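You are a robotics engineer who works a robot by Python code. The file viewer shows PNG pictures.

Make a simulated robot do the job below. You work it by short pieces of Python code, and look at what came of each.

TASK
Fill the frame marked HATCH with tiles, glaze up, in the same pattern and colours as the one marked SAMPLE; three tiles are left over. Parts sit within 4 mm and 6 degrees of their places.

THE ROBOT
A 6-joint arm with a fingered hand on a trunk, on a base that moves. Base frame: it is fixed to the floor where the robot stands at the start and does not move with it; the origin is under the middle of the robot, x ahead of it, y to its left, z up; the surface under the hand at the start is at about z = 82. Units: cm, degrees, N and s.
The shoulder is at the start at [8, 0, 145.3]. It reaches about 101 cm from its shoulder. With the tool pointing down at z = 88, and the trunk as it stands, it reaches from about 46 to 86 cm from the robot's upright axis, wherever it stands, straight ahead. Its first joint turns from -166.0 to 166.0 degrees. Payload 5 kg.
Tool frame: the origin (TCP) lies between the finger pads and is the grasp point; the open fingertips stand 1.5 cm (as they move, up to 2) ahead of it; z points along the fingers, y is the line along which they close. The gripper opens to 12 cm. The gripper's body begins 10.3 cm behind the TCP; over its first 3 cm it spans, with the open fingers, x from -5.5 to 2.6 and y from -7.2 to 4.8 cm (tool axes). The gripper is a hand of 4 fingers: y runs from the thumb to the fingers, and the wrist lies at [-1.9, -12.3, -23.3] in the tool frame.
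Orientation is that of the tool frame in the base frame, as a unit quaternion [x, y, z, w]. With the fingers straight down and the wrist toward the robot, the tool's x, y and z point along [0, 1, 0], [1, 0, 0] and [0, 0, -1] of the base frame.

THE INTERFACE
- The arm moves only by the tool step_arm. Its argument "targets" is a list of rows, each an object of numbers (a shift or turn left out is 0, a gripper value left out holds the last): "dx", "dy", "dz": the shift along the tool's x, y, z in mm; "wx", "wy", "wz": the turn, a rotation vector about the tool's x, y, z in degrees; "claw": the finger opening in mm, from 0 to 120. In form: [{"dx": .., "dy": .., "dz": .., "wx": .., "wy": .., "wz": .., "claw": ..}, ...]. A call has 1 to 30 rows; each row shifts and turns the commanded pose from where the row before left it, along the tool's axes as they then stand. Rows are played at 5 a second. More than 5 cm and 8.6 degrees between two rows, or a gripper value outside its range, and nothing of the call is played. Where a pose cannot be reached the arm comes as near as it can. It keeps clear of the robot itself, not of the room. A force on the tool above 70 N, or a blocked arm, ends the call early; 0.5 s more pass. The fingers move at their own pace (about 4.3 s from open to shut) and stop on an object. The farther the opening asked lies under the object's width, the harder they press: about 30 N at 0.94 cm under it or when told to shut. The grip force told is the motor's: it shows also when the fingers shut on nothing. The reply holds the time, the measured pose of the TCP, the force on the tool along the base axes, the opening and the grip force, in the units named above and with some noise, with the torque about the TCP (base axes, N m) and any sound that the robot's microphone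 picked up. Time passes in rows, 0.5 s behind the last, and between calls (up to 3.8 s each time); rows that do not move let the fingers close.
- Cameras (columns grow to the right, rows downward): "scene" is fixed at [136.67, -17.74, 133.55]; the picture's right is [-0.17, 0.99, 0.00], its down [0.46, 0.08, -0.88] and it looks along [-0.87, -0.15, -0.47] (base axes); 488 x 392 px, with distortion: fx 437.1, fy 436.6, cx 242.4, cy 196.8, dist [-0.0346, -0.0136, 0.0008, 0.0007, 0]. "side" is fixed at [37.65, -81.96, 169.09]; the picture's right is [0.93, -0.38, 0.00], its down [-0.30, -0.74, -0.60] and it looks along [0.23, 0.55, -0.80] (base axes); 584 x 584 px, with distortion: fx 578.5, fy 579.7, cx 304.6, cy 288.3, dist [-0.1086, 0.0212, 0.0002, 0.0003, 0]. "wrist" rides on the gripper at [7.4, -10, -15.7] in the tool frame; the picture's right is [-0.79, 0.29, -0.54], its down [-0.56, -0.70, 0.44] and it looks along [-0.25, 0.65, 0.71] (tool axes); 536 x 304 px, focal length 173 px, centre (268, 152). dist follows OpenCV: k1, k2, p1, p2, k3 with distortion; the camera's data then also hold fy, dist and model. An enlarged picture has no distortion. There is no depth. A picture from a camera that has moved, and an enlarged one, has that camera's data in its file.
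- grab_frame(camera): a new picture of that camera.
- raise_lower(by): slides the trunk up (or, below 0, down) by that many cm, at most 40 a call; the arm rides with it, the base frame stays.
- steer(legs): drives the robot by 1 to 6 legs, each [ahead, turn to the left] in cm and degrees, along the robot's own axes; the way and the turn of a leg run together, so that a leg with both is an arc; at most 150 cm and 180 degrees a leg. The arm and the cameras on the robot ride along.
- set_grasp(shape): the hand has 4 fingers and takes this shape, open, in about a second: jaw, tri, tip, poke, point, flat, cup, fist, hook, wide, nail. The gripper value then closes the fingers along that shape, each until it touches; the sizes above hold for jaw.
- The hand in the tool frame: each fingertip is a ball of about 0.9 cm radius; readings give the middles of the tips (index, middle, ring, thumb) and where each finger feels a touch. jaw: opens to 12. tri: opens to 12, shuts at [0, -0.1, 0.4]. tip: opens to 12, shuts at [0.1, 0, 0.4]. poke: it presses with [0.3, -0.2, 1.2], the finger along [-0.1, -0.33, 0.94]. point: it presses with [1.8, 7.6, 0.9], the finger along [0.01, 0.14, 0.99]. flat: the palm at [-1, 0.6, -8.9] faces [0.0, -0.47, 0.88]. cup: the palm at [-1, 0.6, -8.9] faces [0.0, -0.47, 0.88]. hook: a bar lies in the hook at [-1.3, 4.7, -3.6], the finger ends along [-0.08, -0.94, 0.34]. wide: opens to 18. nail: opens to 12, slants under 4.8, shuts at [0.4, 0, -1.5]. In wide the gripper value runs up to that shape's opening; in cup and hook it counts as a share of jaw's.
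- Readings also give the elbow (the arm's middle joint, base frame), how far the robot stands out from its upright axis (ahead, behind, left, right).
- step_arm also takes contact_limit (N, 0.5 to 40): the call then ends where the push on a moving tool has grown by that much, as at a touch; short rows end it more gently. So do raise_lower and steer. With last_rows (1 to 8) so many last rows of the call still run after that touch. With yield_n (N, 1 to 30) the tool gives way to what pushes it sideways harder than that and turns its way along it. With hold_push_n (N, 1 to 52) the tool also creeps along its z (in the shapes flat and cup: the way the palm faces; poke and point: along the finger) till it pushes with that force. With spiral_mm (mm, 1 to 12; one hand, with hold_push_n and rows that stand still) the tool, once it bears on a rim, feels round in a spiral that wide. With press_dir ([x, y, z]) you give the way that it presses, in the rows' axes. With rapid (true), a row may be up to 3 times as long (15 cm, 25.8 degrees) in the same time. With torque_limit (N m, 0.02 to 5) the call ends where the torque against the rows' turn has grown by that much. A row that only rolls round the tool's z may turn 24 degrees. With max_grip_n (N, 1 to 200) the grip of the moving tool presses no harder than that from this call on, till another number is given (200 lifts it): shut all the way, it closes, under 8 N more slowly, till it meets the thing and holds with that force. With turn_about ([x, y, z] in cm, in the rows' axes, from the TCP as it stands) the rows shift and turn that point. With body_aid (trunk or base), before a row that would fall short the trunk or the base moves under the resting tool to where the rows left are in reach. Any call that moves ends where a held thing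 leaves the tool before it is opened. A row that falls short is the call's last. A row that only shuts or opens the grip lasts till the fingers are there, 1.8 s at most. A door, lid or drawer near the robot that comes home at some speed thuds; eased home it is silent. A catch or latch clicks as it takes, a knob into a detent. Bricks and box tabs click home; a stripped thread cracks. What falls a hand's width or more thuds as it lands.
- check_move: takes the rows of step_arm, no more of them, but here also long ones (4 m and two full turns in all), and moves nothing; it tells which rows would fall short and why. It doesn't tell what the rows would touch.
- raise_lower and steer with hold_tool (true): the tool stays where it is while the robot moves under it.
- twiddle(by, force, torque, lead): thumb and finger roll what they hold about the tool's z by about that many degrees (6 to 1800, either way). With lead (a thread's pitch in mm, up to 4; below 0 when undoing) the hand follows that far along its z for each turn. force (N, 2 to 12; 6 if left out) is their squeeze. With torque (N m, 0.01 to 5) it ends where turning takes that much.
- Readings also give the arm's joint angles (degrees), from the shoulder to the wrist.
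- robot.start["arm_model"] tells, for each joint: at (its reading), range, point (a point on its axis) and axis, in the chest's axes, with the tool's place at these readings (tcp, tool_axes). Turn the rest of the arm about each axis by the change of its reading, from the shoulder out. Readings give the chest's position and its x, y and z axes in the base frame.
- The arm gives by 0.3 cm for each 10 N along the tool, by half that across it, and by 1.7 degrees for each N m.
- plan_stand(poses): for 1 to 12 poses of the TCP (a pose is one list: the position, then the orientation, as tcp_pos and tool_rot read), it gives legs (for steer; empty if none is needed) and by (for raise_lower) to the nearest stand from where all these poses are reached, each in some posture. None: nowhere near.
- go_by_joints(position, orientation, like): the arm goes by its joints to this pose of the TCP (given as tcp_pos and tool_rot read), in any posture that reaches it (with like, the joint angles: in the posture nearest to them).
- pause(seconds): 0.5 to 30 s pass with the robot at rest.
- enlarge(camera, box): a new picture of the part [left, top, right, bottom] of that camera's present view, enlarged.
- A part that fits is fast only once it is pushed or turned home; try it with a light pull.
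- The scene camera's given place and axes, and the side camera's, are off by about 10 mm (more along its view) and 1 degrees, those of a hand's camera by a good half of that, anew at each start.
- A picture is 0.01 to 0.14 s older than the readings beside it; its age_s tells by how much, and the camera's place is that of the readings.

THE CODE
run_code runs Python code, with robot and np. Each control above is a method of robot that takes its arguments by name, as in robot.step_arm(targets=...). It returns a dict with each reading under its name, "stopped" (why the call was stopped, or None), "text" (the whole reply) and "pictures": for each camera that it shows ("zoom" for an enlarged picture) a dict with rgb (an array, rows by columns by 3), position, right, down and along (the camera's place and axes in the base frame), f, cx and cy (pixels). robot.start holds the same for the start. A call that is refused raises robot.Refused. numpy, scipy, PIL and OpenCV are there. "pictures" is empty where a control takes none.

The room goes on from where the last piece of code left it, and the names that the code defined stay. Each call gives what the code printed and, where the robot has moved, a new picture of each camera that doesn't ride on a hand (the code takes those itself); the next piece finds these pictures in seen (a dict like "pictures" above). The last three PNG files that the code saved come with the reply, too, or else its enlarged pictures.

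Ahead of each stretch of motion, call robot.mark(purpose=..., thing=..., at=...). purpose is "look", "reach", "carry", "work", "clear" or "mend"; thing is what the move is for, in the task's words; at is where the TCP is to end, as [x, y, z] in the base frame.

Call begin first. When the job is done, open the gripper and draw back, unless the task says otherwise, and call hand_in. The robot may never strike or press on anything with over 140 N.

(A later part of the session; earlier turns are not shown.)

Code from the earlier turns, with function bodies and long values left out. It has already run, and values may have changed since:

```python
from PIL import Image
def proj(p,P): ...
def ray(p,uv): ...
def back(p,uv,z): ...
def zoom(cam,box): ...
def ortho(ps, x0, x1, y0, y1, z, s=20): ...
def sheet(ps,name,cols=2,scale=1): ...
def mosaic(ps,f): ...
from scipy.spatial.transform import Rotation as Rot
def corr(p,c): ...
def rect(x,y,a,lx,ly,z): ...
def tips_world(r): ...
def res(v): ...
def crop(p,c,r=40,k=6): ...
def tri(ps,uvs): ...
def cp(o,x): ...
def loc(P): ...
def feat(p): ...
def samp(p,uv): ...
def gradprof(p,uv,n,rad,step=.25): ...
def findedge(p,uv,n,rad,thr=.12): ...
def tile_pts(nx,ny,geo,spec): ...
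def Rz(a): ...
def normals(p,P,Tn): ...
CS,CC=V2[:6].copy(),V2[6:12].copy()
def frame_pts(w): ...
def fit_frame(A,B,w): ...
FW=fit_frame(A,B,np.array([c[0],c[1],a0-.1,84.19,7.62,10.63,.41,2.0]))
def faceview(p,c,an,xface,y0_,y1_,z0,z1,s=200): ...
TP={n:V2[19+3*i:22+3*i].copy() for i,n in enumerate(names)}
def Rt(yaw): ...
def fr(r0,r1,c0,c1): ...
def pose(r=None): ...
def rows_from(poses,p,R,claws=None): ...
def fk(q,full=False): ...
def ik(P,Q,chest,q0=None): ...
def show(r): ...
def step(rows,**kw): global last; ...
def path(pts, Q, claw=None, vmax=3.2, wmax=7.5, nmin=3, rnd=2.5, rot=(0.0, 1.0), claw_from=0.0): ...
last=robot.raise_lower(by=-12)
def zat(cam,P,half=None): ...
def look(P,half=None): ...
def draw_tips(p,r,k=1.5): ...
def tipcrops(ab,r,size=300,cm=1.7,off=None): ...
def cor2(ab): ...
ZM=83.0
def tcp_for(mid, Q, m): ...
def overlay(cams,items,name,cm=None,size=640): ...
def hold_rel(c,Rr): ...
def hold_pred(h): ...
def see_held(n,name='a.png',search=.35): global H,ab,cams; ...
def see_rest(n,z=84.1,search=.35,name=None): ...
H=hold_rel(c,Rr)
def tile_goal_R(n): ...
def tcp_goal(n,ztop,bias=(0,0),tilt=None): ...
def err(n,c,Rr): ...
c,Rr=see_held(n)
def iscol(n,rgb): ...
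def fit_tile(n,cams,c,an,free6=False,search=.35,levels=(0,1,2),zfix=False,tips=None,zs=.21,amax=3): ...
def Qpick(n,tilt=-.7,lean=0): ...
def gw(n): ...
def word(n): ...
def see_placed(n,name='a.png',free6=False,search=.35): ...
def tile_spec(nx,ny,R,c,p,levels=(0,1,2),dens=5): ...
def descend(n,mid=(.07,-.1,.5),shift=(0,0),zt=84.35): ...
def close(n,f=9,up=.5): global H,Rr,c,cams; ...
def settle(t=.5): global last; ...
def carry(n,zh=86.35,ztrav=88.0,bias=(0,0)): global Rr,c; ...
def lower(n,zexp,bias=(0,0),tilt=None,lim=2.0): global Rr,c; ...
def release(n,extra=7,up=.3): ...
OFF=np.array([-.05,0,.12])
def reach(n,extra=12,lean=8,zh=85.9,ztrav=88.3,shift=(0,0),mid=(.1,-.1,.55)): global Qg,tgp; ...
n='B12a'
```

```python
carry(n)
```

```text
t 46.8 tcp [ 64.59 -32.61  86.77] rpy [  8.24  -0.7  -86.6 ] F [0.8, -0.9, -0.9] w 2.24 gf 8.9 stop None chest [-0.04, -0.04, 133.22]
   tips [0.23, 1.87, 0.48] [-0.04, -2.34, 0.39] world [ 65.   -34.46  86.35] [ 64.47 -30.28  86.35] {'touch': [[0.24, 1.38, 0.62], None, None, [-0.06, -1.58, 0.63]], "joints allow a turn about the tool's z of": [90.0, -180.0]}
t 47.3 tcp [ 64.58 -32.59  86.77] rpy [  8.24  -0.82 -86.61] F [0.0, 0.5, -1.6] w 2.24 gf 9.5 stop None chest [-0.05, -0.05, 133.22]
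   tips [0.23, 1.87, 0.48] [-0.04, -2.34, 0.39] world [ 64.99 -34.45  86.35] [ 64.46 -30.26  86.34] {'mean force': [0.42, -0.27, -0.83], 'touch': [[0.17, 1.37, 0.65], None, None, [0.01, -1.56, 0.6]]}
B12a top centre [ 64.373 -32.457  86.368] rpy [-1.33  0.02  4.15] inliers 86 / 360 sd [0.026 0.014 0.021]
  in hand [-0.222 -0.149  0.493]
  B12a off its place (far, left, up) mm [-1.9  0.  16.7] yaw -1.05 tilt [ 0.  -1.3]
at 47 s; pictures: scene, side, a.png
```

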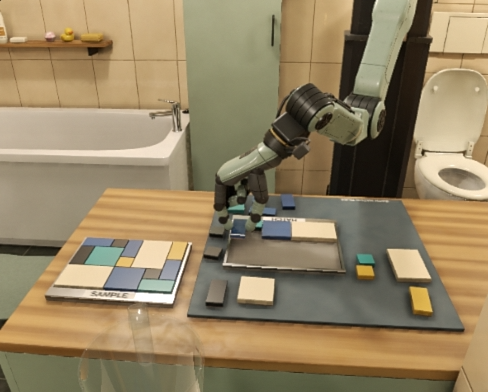

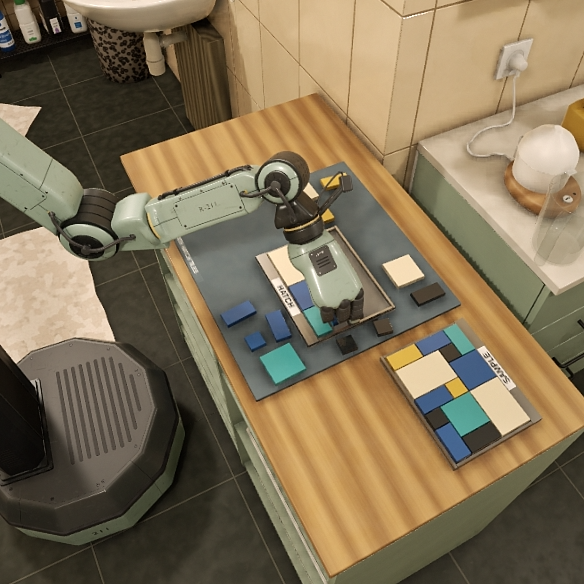

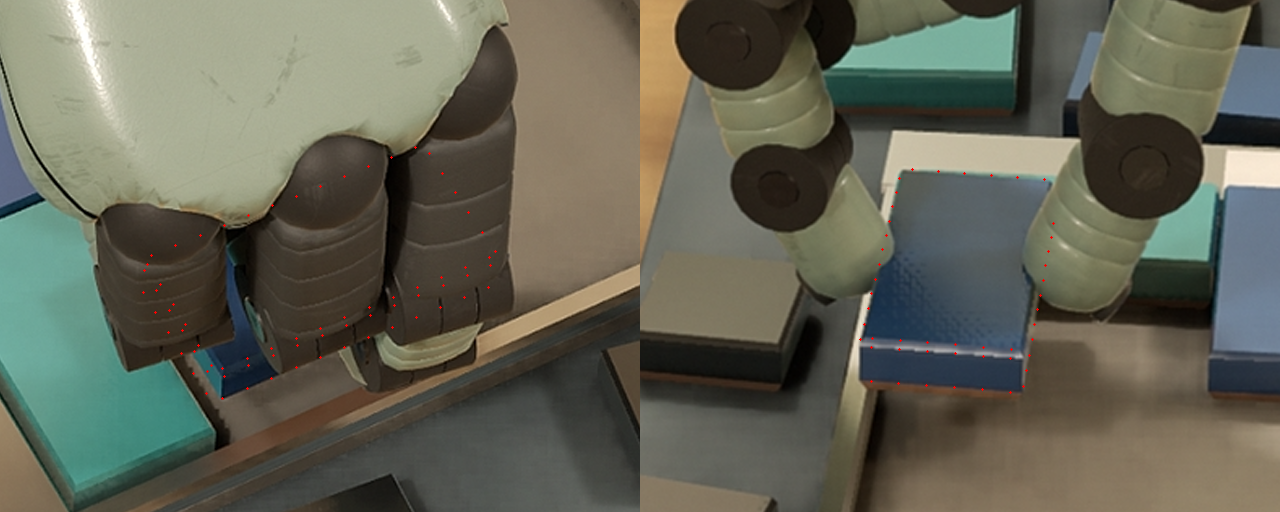

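```python
def lower(n,zend,bias=(0,0),tilt=None,lim=2.0):
    global c,Rr
    p,R=pose(); z0=hold_pred(H)[0][2]
    zs=[z0-.12]+[z for z in(zend+1.0,zend+.65,zend+.35,zend+.15,zend+.05) if z<z0-.25]+[zend]
    step(rows_from([tcp_goal(n,z,bias,tilt) for z in zs],p,R),contact_limit=lim)
    c,Rr=see_held(n,search=.2); err(n,c,Rr)
lower(n,85.15,bias=(0,-.02))
```

```text
t 48.8 tcp [ 64.86 -32.76  85.48] rpy [  8.06   0.85 -85.69] F [0.4, -0.3, -1.0] w 2.24 gf 9.0 stop None chest [-0.05, -0.06, 133.22]
   tips [0.12, 1.96, 0.49] [0.13, -2.31, 0.29] world [ 65.19 -34.69  84.98] [ 64.86 -30.44  85.25] {'touch': [[0.09, 1.31, 0.58], None, None, [0.06, -1.59, 0.65]], "joints allow a turn about the tool's z of": [80.0, -170.0]}
B12a top centre [ 64.65  -32.456  85.134] rpy [ 1.02 -0.06  1.53] inliers 83 / 360 sd [0.097 0.013 0.059]
  in hand [-0.202 -0.309  0.447]
  B12a off its place (far, left, up) mm [ 0.9 -0.2  4.3] yaw -3.66 tilt [-0.1  1. ]
at 49 s; pictures: scene, side, a.png
```

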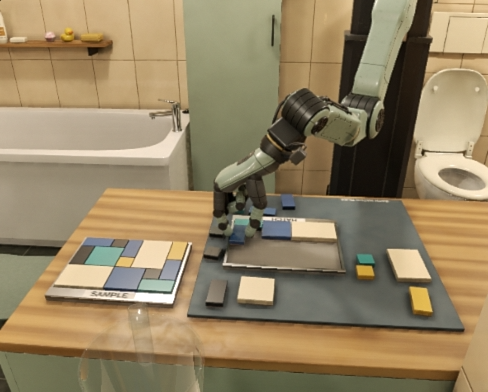

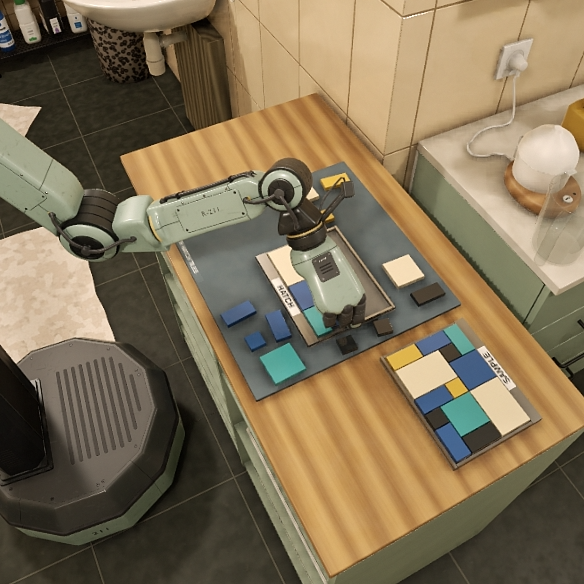

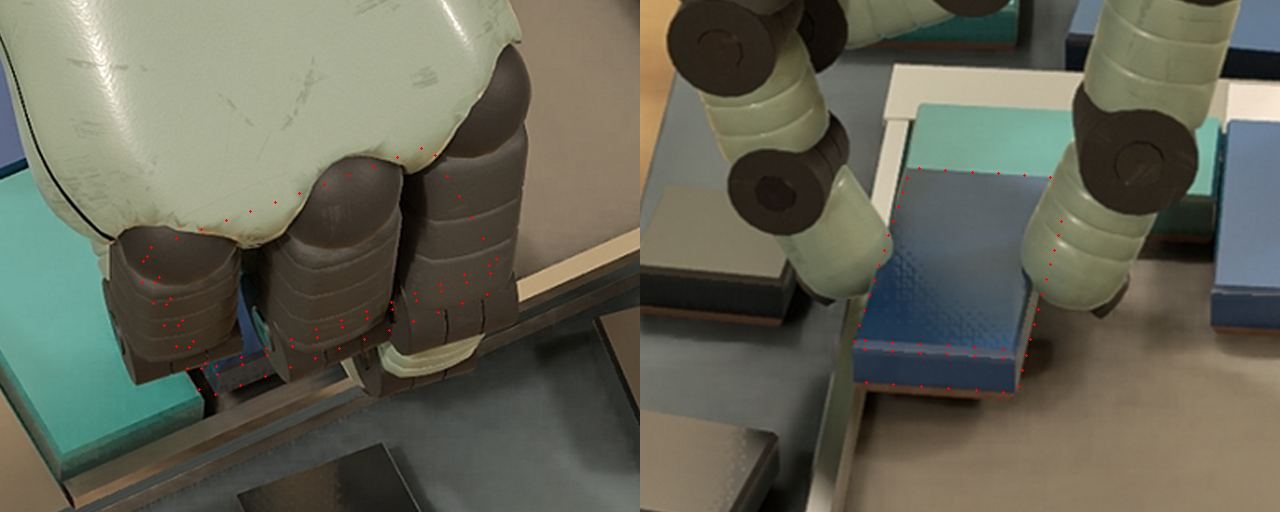

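```python
def nudge(d=(0,0,0),yaw=0):
    p,R=pose(); cc=hold_pred(H)[0]-OFF; Rr_=Rz(yaw)
    return rows_from([(cc+Rr_@(p-cc)+Rz(FW[2])@np.array(d,float),Rr_@R)],p,R)
def release(n,extra=7,up=.3,pre=[]):
    p,R=pose(); robot.mark(purpose='clear',thing=word(n),at=[float(p[0]),float(p[1]),float(p[2])])
    step(pre+[dict(dz=-up,claw=gw(n)+extra),dict(claw=gw(n)+extra)])
    see_placed(n,'b.png')
step(nudge((-.04,0,0),2.8)); c,Rr=see_held(n,search=.2); err(n,c,Rr)
release(n,extra=5)
```

```text
t 49.2 tcp [ 64.73 -32.73  85.57] rpy [  8.09   0.9  -83.16] F [-0.6, 0.0, -0.7] w 2.24 gf 9.0 stop None chest [-0.07, -0.06, 133.22]
   tips [0.12, 1.96, 0.49] [0.13, -2.31, 0.29] world [ 65.15 -34.65  85.07] [ 64.62 -30.41  85.34] {'touch': [[0.12, 1.26, 0.57], None, None, [0.03, -1.61, 0.63]], "joints allow a turn about the tool's z of": [80.0, -160.0]}
B12a top centre [ 64.504 -32.506  85.136] rpy [1.32 0.24 4.59] inliers 75 / 360 sd [0.141 0.016 0.092]
  in hand [-0.225 -0.235  0.531]
  B12a off its place (far, left, up) mm [-0.6 -0.6  4.4] yaw -0.61 tilt [0.2 1.3]
t 50.7 tcp [ 64.73 -32.7   85.58] rpy [  8.09   0.9  -83.27] F [-0.2, -0.3, 0.1] w 3.25 gf 0.0 stop None chest [-0.06, -0.05, 133.22]
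   tips [0.0, 2.75, 0.52] [-0.01, -2.74, 0.31] world [ 65.12 -35.41  85.02] [ 64.44 -29.97  85.31] {"joints allow a turn about the tool's z of": [80.0, -160.0]}
B12a top centre [ 64.738 -32.433  84.695] rpy [0.   0.   4.32] inliers 93 / 360 sd [0.009 0.009 0.   ]
  B12a off its place (far, left, up) mm [ 1.8 -0.1 -0.1] yaw -0.88 tilt [0. 0.]
at 51 s; pictures: scene, side, a.png, b.png
```

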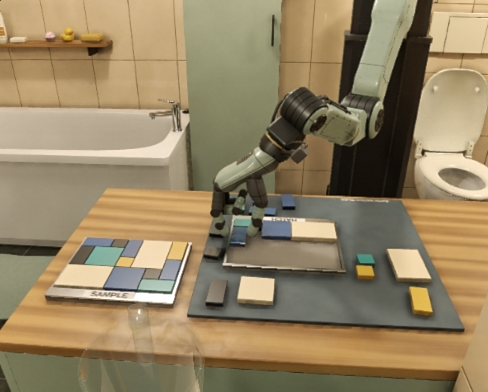

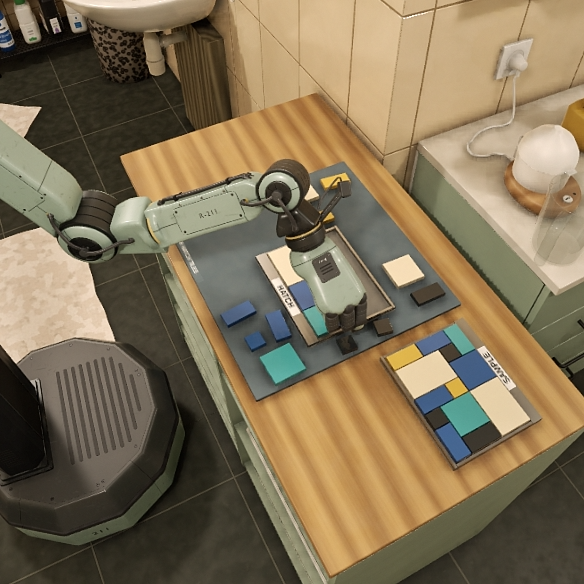

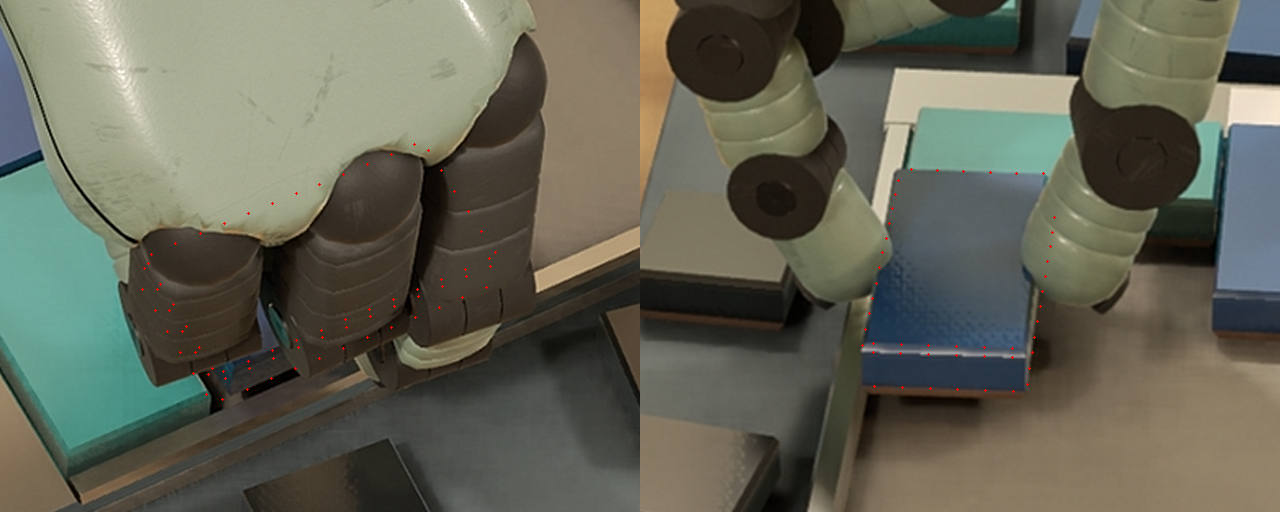

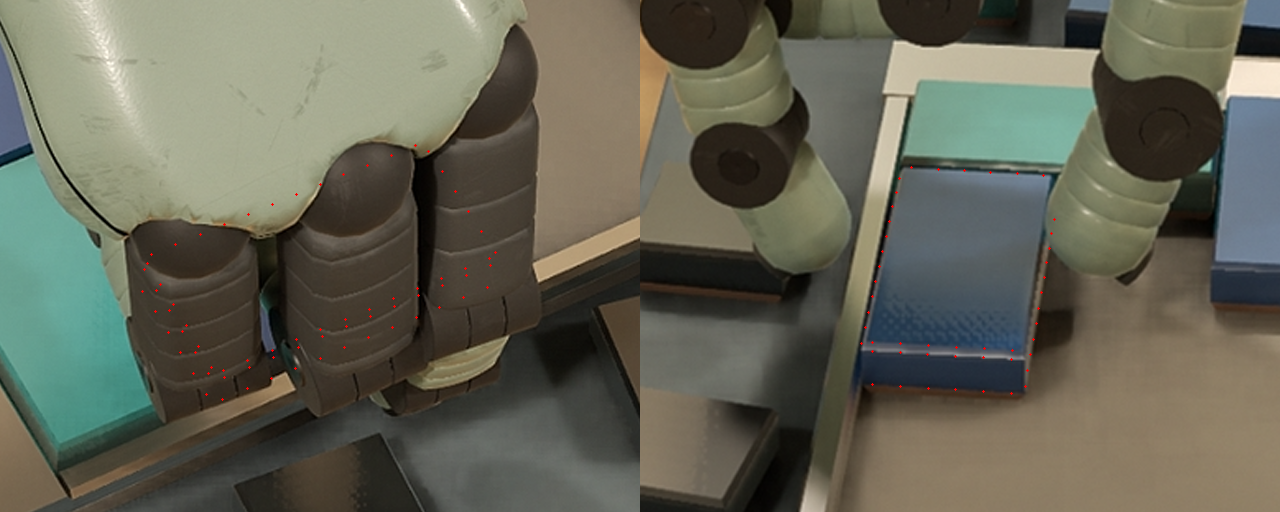

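```python
n='Y12'; reach(n,lean=9,mid=(.03,-.1,.55))
see_placed('B12a','c.png'); see_placed('T12',None); see_rest('D11b')
```

```text
t 54.2 tcp [77.26  0.57 85.91] rpy [  8.95  -0.75 -90.75] F [0.4, 0.5, 0.1] w 3.86 gf 0.0 stop None chest [-0.05, -0.04, 133.22]
   tips [0.07, 2.97, 0.47] [0.02, -3.11, 0.44] world [77.36 -2.41 85.5 ] [77.39  3.67 85.44] {"joints allow a turn about the tool's z of": [30.0, -190.0]}
t 54.7 tcp [77.28  0.57 85.9 ] rpy [  8.95  -0.71 -91.2 ] F [0.3, -0.2, 0.1] w 3.86 gf 0.1 stop None chest [-0.04, -0.03, 133.22]
   tips [0.07, 2.97, 0.47] [0.02, -3.11, 0.44] world [77.36 -2.41 85.48] [77.43  3.67 85.43] {'mean force': [0.27, -0.17, 0.09]}
B12a top centre [ 64.735 -32.432  84.695] rpy [0.   0.   4.58] inliers 322 / 360 sd [0.004 0.003 0.   ]
  B12a off its place (far, left, up) mm [ 1.7 -0.  -0.1] yaw -0.61 tilt [0. 0.]
T12 top centre [ 59.945 -31.349  84.695] rpy [0.   0.   4.62] inliers 328 / 396 sd [0.004 0.004 0.   ]
  T12 off its place (far, left, up) mm [ 0.   0.1 -0.1] yaw -0.58 tilt [0. 0.]
D11b top centre [ 63.013 -37.305  84.1  ] rpy [0.   0.   0.57] inliers 242 / 252 sd [0.004 0.004 0.   ]
at 55 s; pictures: scene, side, a.png, b.png, c.png
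```

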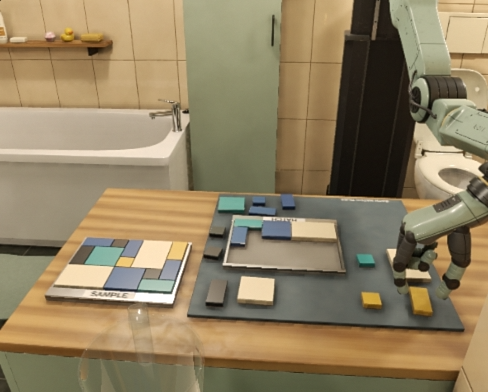

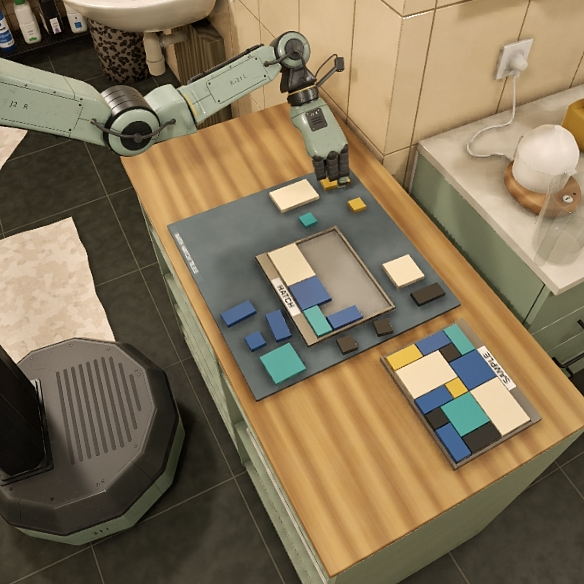

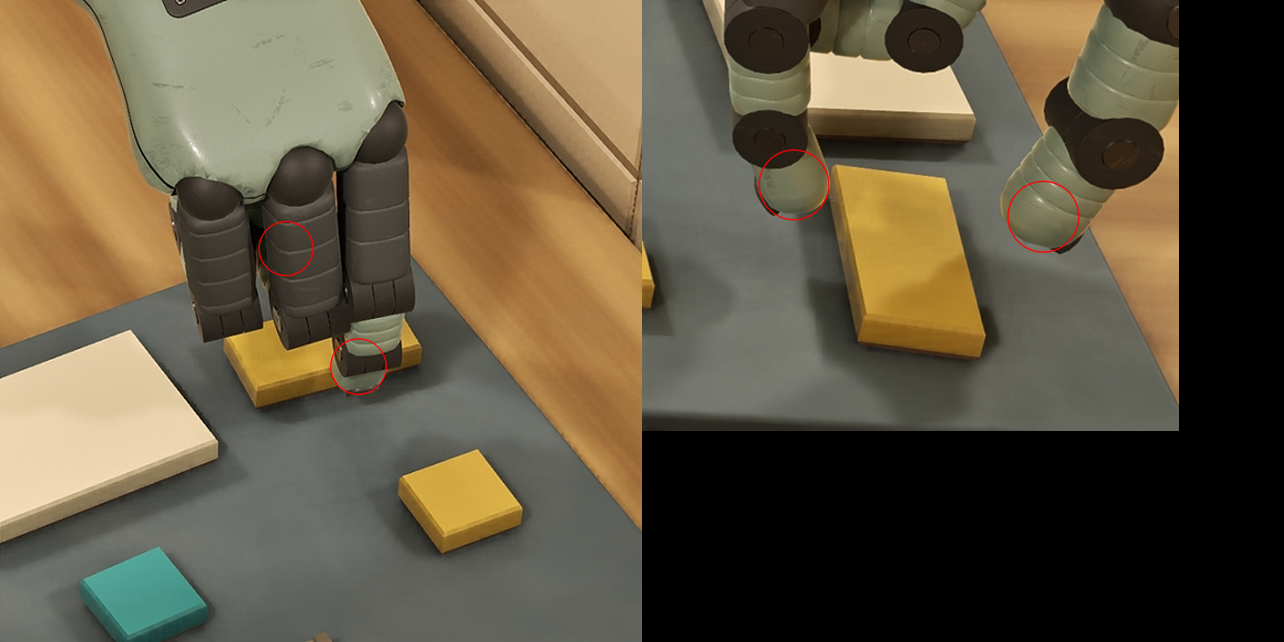

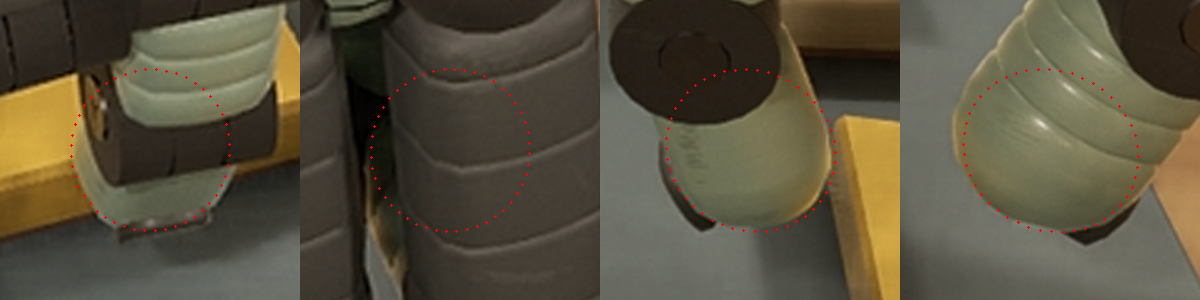

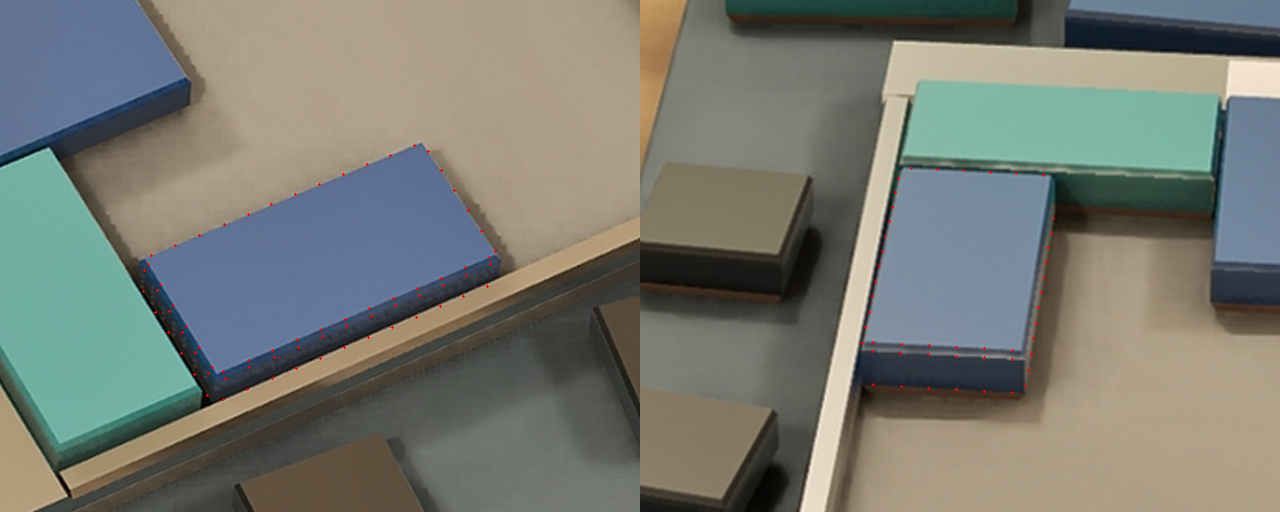

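```python
def survey(name='a.png',z=84.1):
    ps=[corr(zoom('side',[u,v,u+130,v+130]),CS) for u in range(200,431,110) for v in range(150,380,110)]
    Image.fromarray(ortho(ps,42,88,-65,8,z,15)).save(name)
survey()
c=back(corr(seen['side'],CS),(357.5,204),84.1); print(c)
TP['Y11']=np.array([c[0],c[1],5.])
cams=cor2(look(c)); c,Rr=fit_tile('Y11',cams,c,5.,zfix=True,search=.5,amax=21); overlay(cams,[('Y11',c,Rr)],'b.png')
TP['Y11']=np.array([c[0],c[1],Rot.from_matrix(Rr).as_euler('xyz',degrees=True)[2]])
for m in ['Y12','C23','T11','C22','D12','D11a','B12b','B12c','B11','T22']:
    o=TP[m].copy(); see_rest(m); print('    moved',TP[m]-o)
```

```text
[78.782 -7.697 84.1  ]
Y11 top centre [78.77  -7.478 84.1  ] rpy [0.  0.  4.3] inliers 288 / 288 sd [0.004 0.003 0.   ]
Y12 top centre [77.485  0.602 84.1  ] rpy [ 0.   0.  -1.2] inliers 318 / 432 sd [0.004 0.003 0.   ]
    moved [ 0.001 -0.003  0.022]
C23 top centre [67.688 -0.045 84.1  ] rpy [0.   0.   6.71] inliers 523 / 720 sd [0.003 0.003 0.   ]
    moved [ 0.002 -0.004  0.02 ]
T11 top centre [67.686 -7.747 84.1  ] rpy [0.   0.   8.79] inliers 288 / 288 sd [0.004 0.004 0.   ]
    moved [ 0.002 -0.005  0.016]
C22 top centre [ 79.613 -26.597  84.1  ] rpy [0.   0.   3.77] inliers 501 / 504 sd [0.002 0.003 0.   ]
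    moved [-0.005  0.012  0.036]
D12 top centre [ 81.402 -33.1    84.1  ] rpy [0.   0.   4.49] inliers 234 / 360 sd [0.005 0.004 0.   ]
    moved [ 0.001  0.006 -0.037]
D11a top centre [ 70.406 -36.447  84.1  ] rpy [ 0.    0.   -5.66] inliers 251 / 288 sd [0.004 0.004 0.   ]
    moved [ 0.     0.002 -0.061]
B12b top centre [ 47.538 -24.201  84.1  ] rpy [ 0.    0.   10.91] inliers 320 / 360 sd [0.004 0.003 0.   ]
    moved [-0.002 -0.003 -0.036]
B12c top centre [ 53.288 -29.272  84.1  ] rpy [0.   0.   0.03] inliers 306 / 360 sd [0.004 0.004 0.   ]
    moved [ 0.002 -0.    -0.01 ]
B11 top centre [ 48.457 -30.78   84.1  ] rpy [0.   0.   7.72] inliers 197 / 234 sd [0.005 0.004 0.   ]
    moved [-0.001  0.001 -0.009]
T22 top centre [ 51.332 -36.707  84.1  ] rpy [0.   0.   8.41] inliers 475 / 504 sd [0.003 0.003 0.   ]
    moved [-0.002  0.007  0.013]
at 55 s; pictures: a.png, b.png
```

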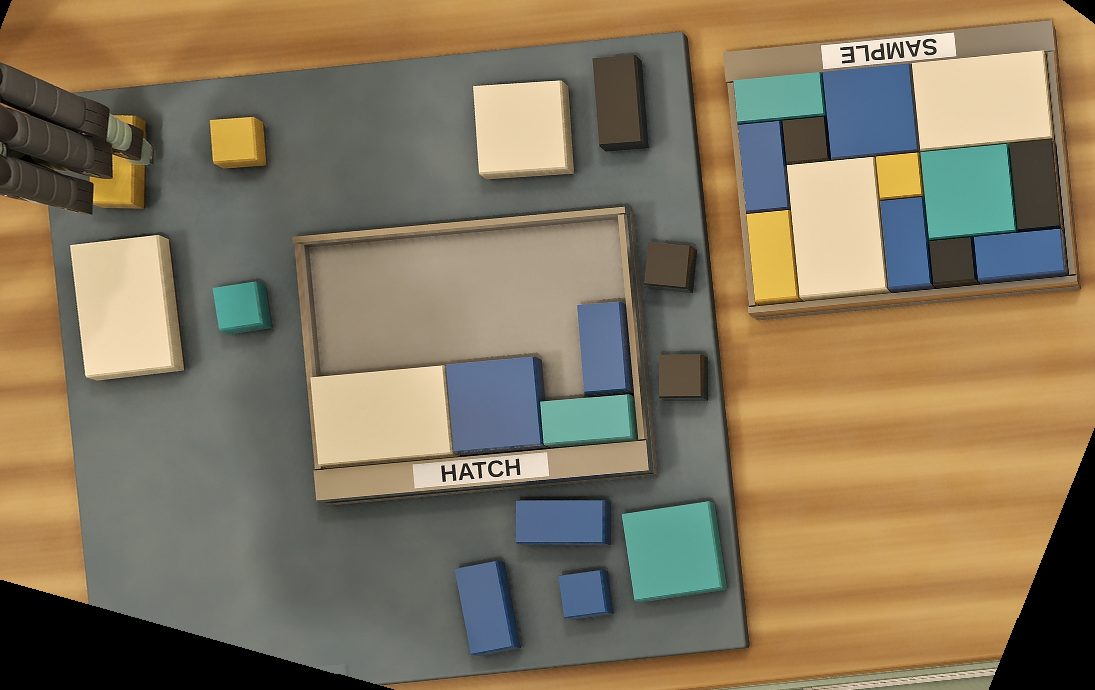

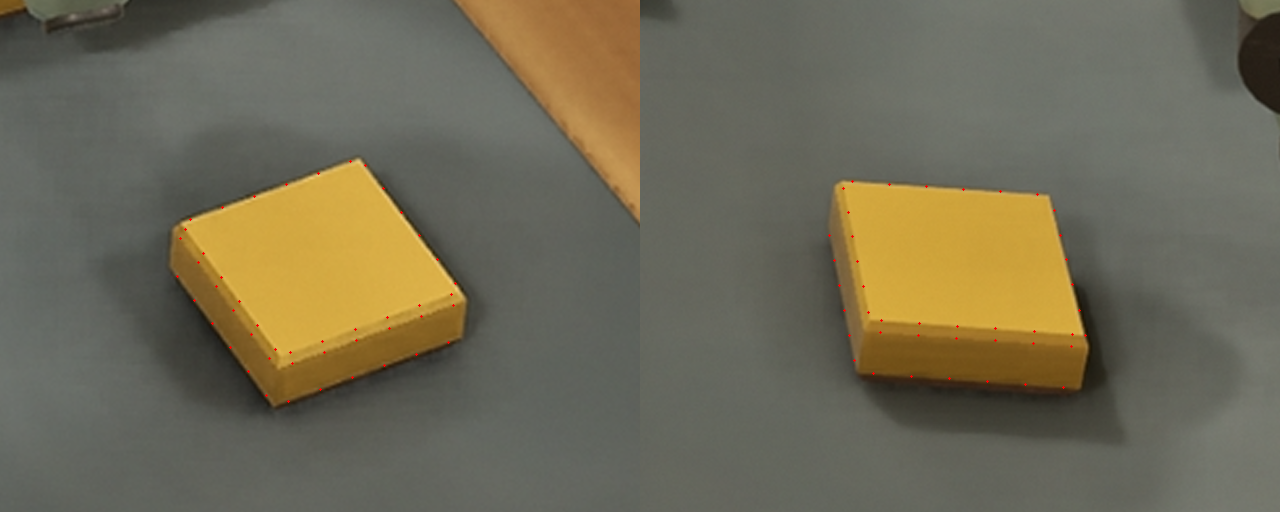

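```python
n='Y12'
descend(n,mid=(.03,-.1,.55),zt=84.4); close(n)
def good():
    t=last.get('touch'); return t and t[0] and t[3] and t[0][2]<.83 and t[3][2]<.72 and last['gripper_force']>6
if good(): carry(n,bias=(.25,0))
```

```text
t 57.0 tcp [77.54  0.61 84.27] rpy [  8.95  -0.71 -91.2 ] F [-0.1, 1.0, 0.4] w 3.88 gf 0.0 stop stopped in row 9: the force on the tool changed by as much as was asked; the commanded pose now lies on the row's line, as far along as the tool got chest [-0.08, -0.04, 133.21]
   tips [0.07, 2.97, 0.47] [0.02, -3.11, 0.44] world [77.62 -2.37 83.85] [77.69  3.71 83.8 ] {'touch': [None, None, None, [-0.7, -3.22, 1.4]], "joints allow a turn about the tool's z of": [20.0, -190.0], 'stopped in row 9': "the force on the tool changed by as much as was asked; the commanded pose now lies on the row's line, as far along as the tool got"}
t 58.6 tcp [77.55  0.35 84.51] rpy [  8.95  -0.71 -91.2 ] F [-0.8, 0.1, 0.2] w 2.23 gf 8.9 stop None chest [-0.06, -0.03, 133.22]
   tips [0.22, 1.89, 0.53] [0.04, -2.42, 0.3] world [77.81 -1.55 84.04] [77.69  2.76 84.19] {'mean force': [0.24, -0.27, 0.4], 'touch': [[0.11, 1.24, 0.51], None, None, [-0.05, -1.55, 0.52]], "joints allow a turn about the tool's z of": [20.0, -190.0]}
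Y12 top centre [77.48   0.704 84.1  ] rpy [ 0.    0.   -0.44] inliers 164 / 432 sd [0.009 0.006 0.   ]
  in hand [-0.109 -0.36   0.515]
t 62.6 tcp [ 71.   -32.02  86.55] rpy [  9.05  -0.47 -85.55] F [-0.4, -0.2, 0.0] w 2.23 gf 8.5 stop None chest [-0.04, -0.06, 133.22]
   tips [0.22, 1.89, 0.53] [-0.02, -2.25, 0.3] world [ 71.45 -33.88  86.08] [ 70.85 -29.78  86.23] {'touch': [[0.14, 1.31, 0.58], None, None, [-0.01, -1.66, 0.7]], "joints allow a turn about the tool's z of": [50.0, -150.0]}
t 63.1 tcp [ 71.01 -32.    86.58] rpy [  9.16  -0.69 -85.69] F [0.3, 0.5, -0.6] w 2.23 gf 8.5 stop None chest [-0.05, -0.05, 133.22]
   tips [0.22, 1.89, 0.53] [-0.02, -2.25, 0.3] world [ 71.45 -33.87  86.11] [ 70.87 -29.76  86.25] {'mean force': [0.01, 0.27, -0.63], 'touch': [[0.09, 1.37, 0.62], None, None, [-0.02, -1.64, 0.67]]}
Y12 top centre [ 70.875 -31.765  86.309] rpy [-1.14 -0.1   4.22] inliers 91 / 360 sd [0.019 0.01  0.013]
  in hand [-0.128 -0.245  0.373]
  Y12 off its place (far, left, up) mm [ 3.5  1.  16.1] yaw -0.98 tilt [-0.1 -1.1]
at 63 s; pictures: scene, side, a.png
```

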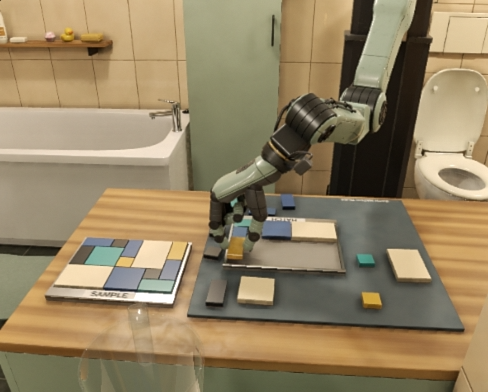

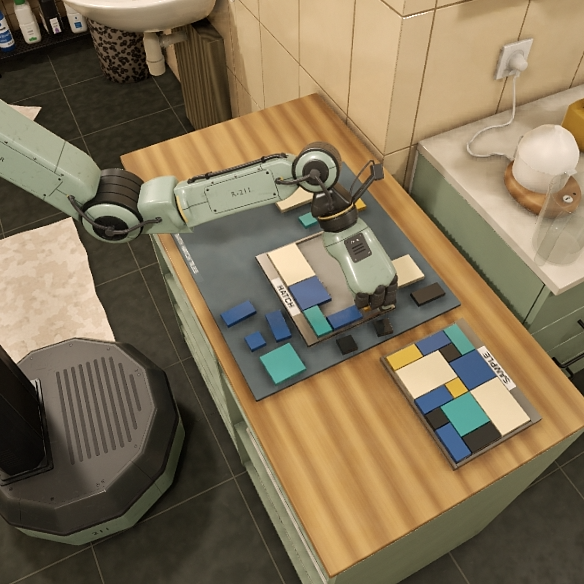

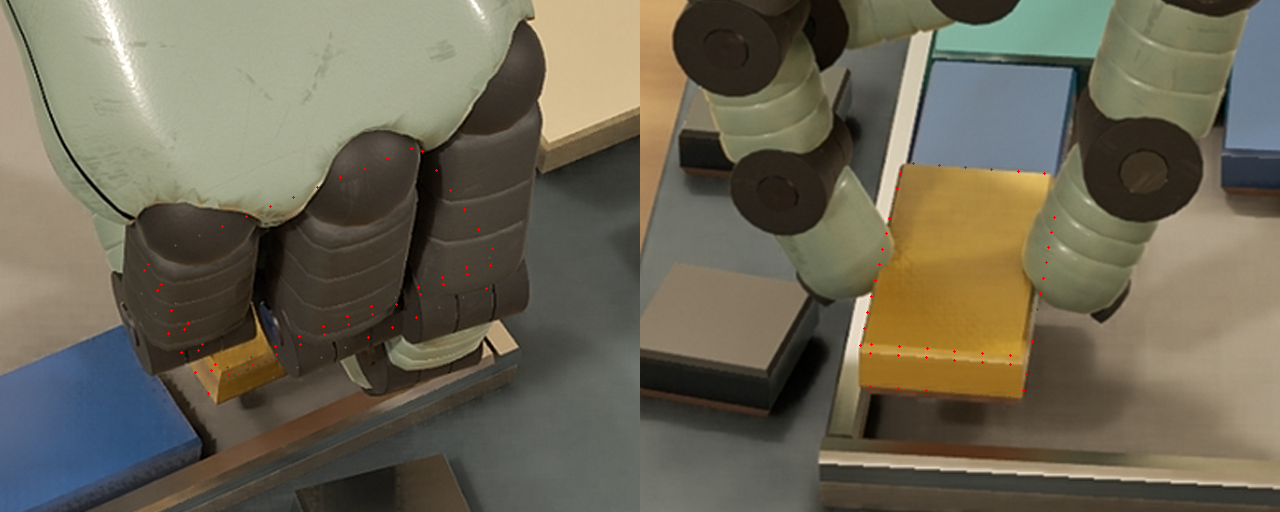

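```python
p,R=pose()
W=[(86.15,.25),(85.85,.22),(85.58,.2),(85.43,.15),(85.4,.04),(85.38,-.05),(85.3,-.03),(85.24,0)]
step(rows_from([tcp_goal(n,z,(b,0)) for z,b in W],p,R),contact_limit=2.5)
c,Rr=see_held(n,search=.2); err(n,c,Rr); see_placed('B12a',None)
```

```text
t 65.0 tcp [ 70.72 -32.11  85.57] rpy [  9.09   0.47 -84.33] F [-0.8, 0.4, -1.0] w 2.23 gf 9.3 stop None chest [-0.06, -0.05, 133.22]
   tips [0.22, 1.89, 0.53] [-0.02, -2.25, 0.3] world [ 71.21 -33.96  85.07] [ 70.52 -29.87  85.29] {'touch': [[0.1, 1.31, 0.63], None, None, [-0.01, -1.63, 0.7]], "joints allow a turn about the tool's z of": [50.0, -140.0]}
Y12 top centre [ 70.536 -31.92   85.307] rpy [-0.66 -0.02  6.  ] inliers 96 / 360 sd [0.018 0.007 0.012]
  in hand [-0.174 -0.199  0.361]
  Y12 off its place (far, left, up) mm [-0.  -0.2  6.1] yaw 0.81 tilt [-0.  -0.7]
B12a top centre [ 64.573 -32.454  84.695] rpy [0.   0.   5.78] inliers 205 / 360 sd [0.007 0.003 0.   ]
  B12a off its place (far, left, up) mm [ 0.1 -0.1 -0.1] yaw 0.59 tilt [0. 0.]
at 65 s; pictures: scene, side, a.png
```

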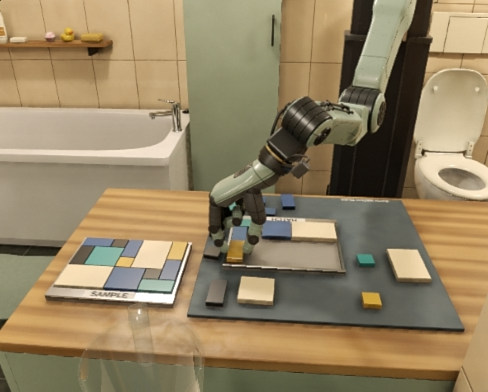

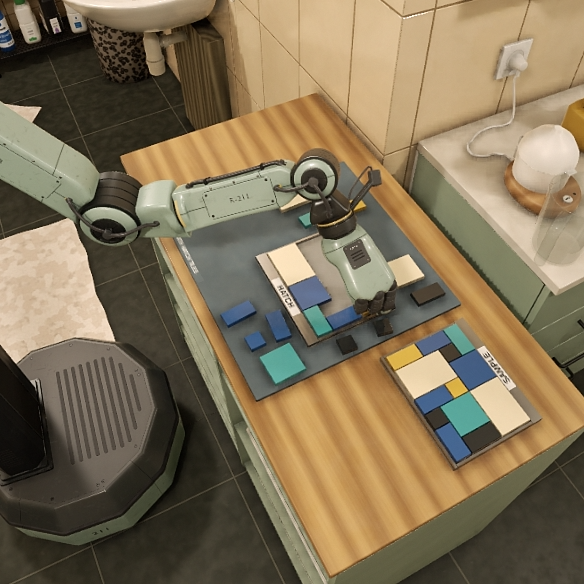

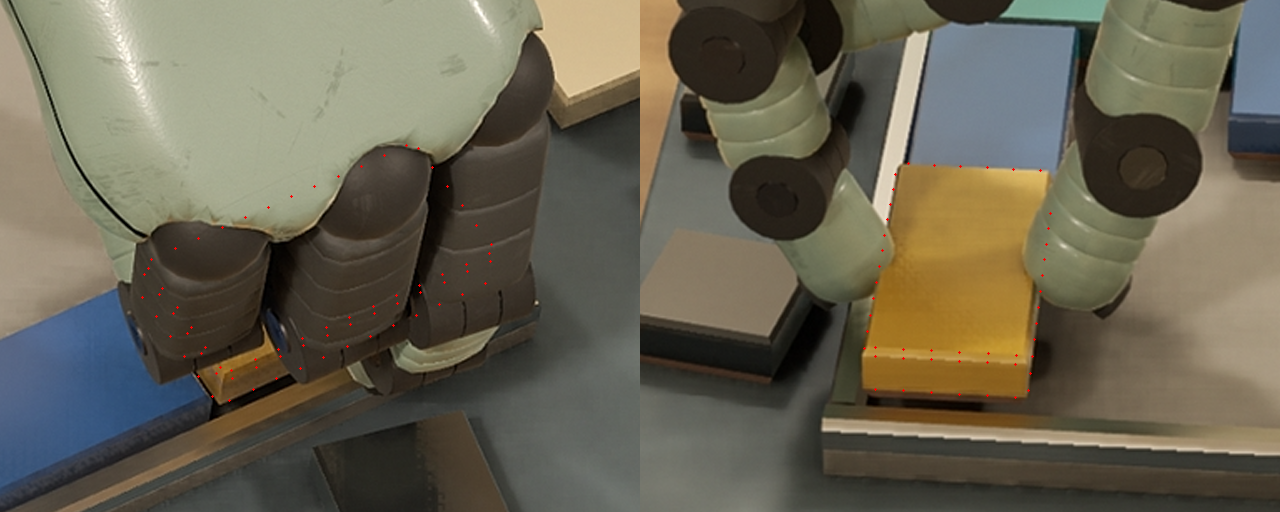

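```python
release(n,extra=5,up=0,pre=nudge((0,0,-.08)))
```

```text
t 66.9 tcp [ 70.62 -32.13  85.6 ] rpy [  9.09   0.47 -84.33] F [-0.4, -0.6, 0.5] w 3.39 gf 0.1 stop None chest [-0.06, -0.05, 133.22]
   tips [0.08, 2.59, 0.5] [0.02, -2.81, 0.3] world [ 71.03 -34.69  85.1 ] [ 70.41 -29.32  85.33] {'mean force': [0.2, -0.22, 0.2], "joints allow a turn about the tool's z of": [50.0, -140.0]}
Y12 top centre [ 70.573 -31.879  84.695] rpy [0.   0.   4.77] inliers 120 / 360 sd [0.01  0.006 0.   ]
  Y12 off its place (far, left, up) mm [ 0.4  0.2 -0.1] yaw -0.42 tilt [0. 0.]
at 67 s; pictures: scene, side, b.png
```

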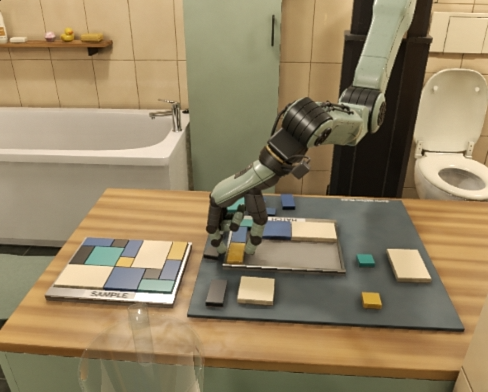

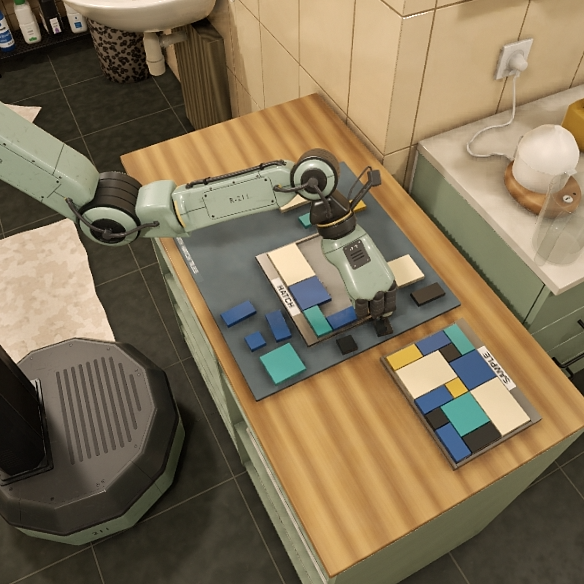

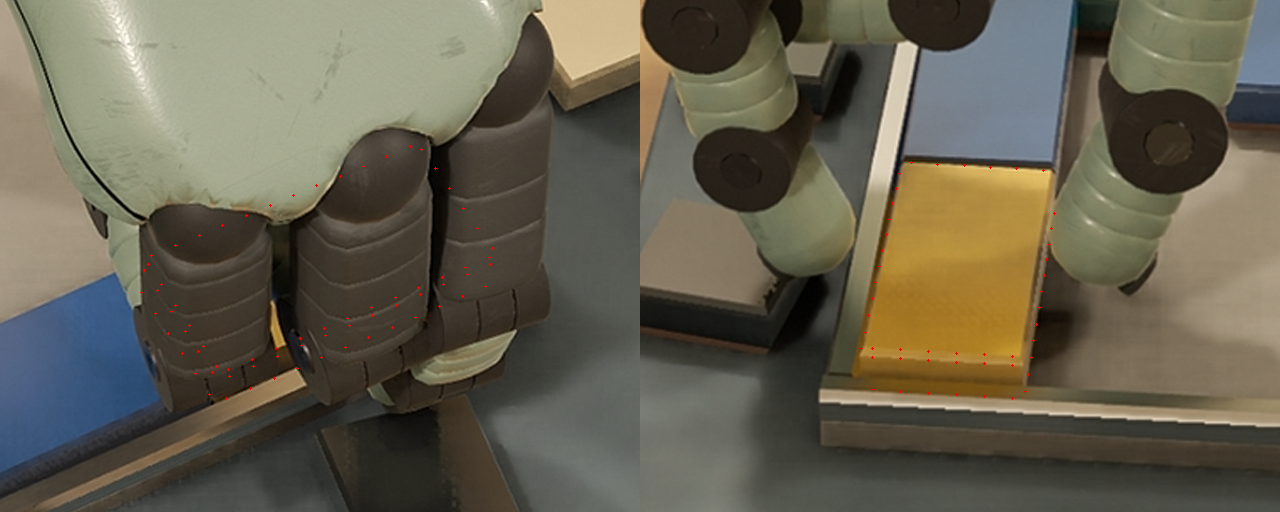

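```python
n='B12b'; see_rest(n); reach(n,lean=3,mid=(.03,-.1,.55))
see_placed('Y12',None,free6=True); see_rest(n)
```

```text
B12b top centre [ 47.538 -24.201  84.1  ] rpy [ 0.    0.   10.92] inliers 315 / 360 sd [0.004 0.003 0.   ]
t 69.5 tcp [ 47.49 -24.38  85.8 ] rpy [  3.05  -0.63 -79.34] F [-0.2, 0.4, 0.6] w 3.85 gf 0.0 stop None chest [-0.07, -0.05, 133.22]
   tips [0.09, 2.89, 0.52] [-0.02, -2.94, 0.34] world [ 48.14 -27.2   85.32] [ 46.94 -21.49  85.43] {"joints allow a turn about the tool's z of": [30.0, -130.0]}
t 70.0 tcp [ 47.51 -24.38  85.83] rpy [  3.05  -0.63 -79.34] F [-0.4, 0.3, -1.0] w 3.85 gf 0.0 stop None chest [-0.07, -0.05, 133.22]
   tips [0.09, 2.89, 0.52] [-0.02, -2.94, 0.34] world [ 48.16 -27.2   85.35] [ 46.96 -21.49  85.46] {'mean force': [-0.46, -0.37, 0.33]}
Y12 top centre [ 70.558 -31.88   84.691] rpy [-0.16  0.15  4.75] inliers 298 / 360 sd [0.005 0.003 0.005]
  Y12 off its place (far, left, up) mm [ 0.2  0.2 -0.1] yaw -0.44 tilt [ 0.2 -0.2]
B12b top centre [ 47.544 -24.196  84.1  ] rpy [ 0.    0.   10.92] inliers 105 / 360 sd [0.009 0.011 0.   ]
at 70 s; pictures: scene, side, a.png, b.png
```

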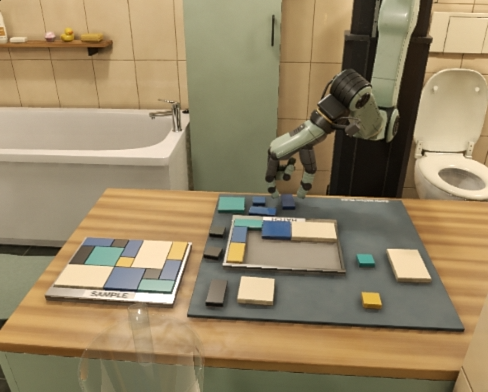

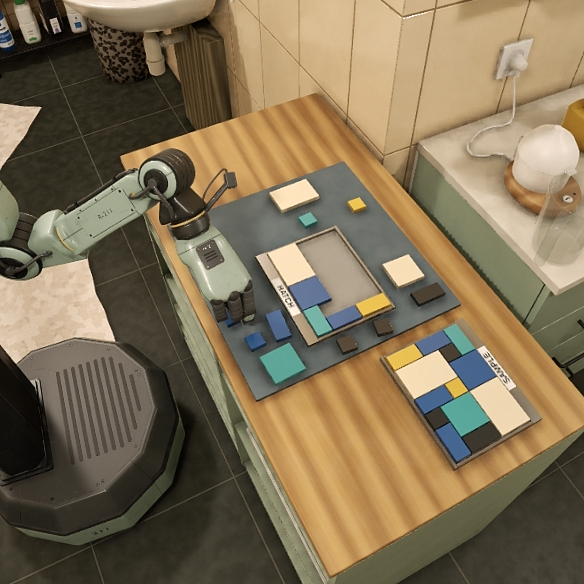

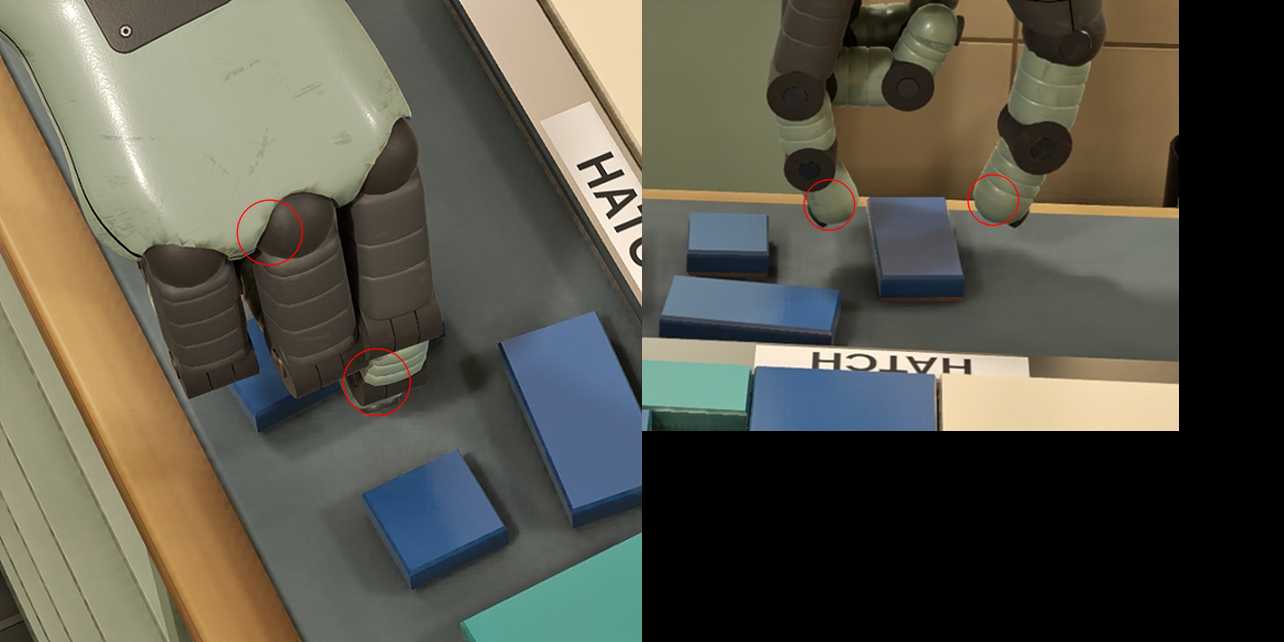

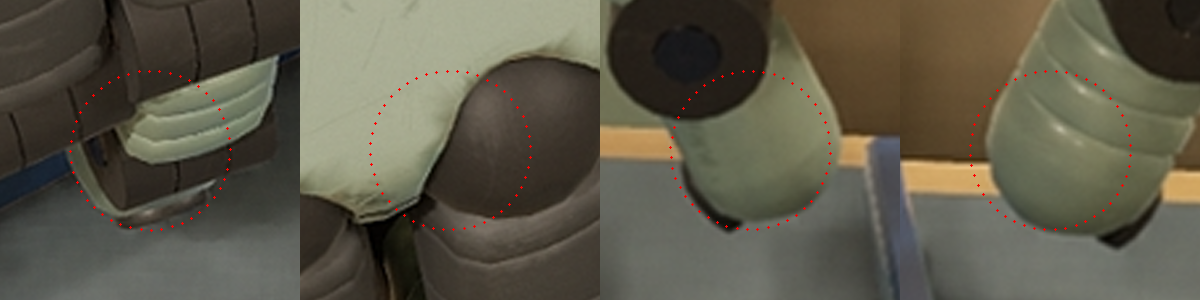

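```python
descend(n,mid=(.03,-.2,.55),zt=84.42); close(n)
if good(): carry(n)
```

```text
t 72.2 tcp [ 47.69 -24.24  84.39] rpy [  2.93  -0.63 -78.88] F [0.0, 0.4, 0.6] w 3.91 gf 0.1 stop stopped in row 8: the force on the tool changed by as much as was asked; the commanded pose now lies on the row's line, as far along as the tool got chest [-0.08, -0.04, 133.21]
   tips [0.09, 2.89, 0.52] [-0.02, -2.94, 0.34] world [ 48.36 -27.06  83.91] [ 47.12 -21.36  84.02] {'touch': [None, None, None, [0.55, -3.48, 1.5]], "joints allow a turn about the tool's z of": [30.0, -130.0], 'stopped in row 8': "the force on the tool changed by as much as was asked; the commanded pose now lies on the row's line, as far along as the tool got"}
t 73.8 tcp [ 47.6  -24.3   84.37] rpy [  2.93  -0.63 -78.88] F [-0.1, -0.5, 0.0] w 2.37 gf 9.0 stop None chest [-0.07, -0.04, 133.22]
   tips [0.04, 1.88, 0.46] [0.07, -2.28, 0.31] world [ 48.03 -26.14  83.93] [ 47.25 -22.05  84.04] {'mean force': [-0.08, 0.07, 0.83], 'touch': [[0.07, 1.28, 0.74], None, None, [-0.02, -1.63, 0.8]], "joints allow a turn about the tool's z of": [30.0, -130.0]}
B12b top centre [ 47.503 -24.027  84.1  ] rpy [ 0.    0.   11.66] inliers 92 / 360 sd [0.012 0.008 0.   ]
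  in hand [-0.013 -0.282  0.387]
at 74 s; pictures: scene, side, a.png
```

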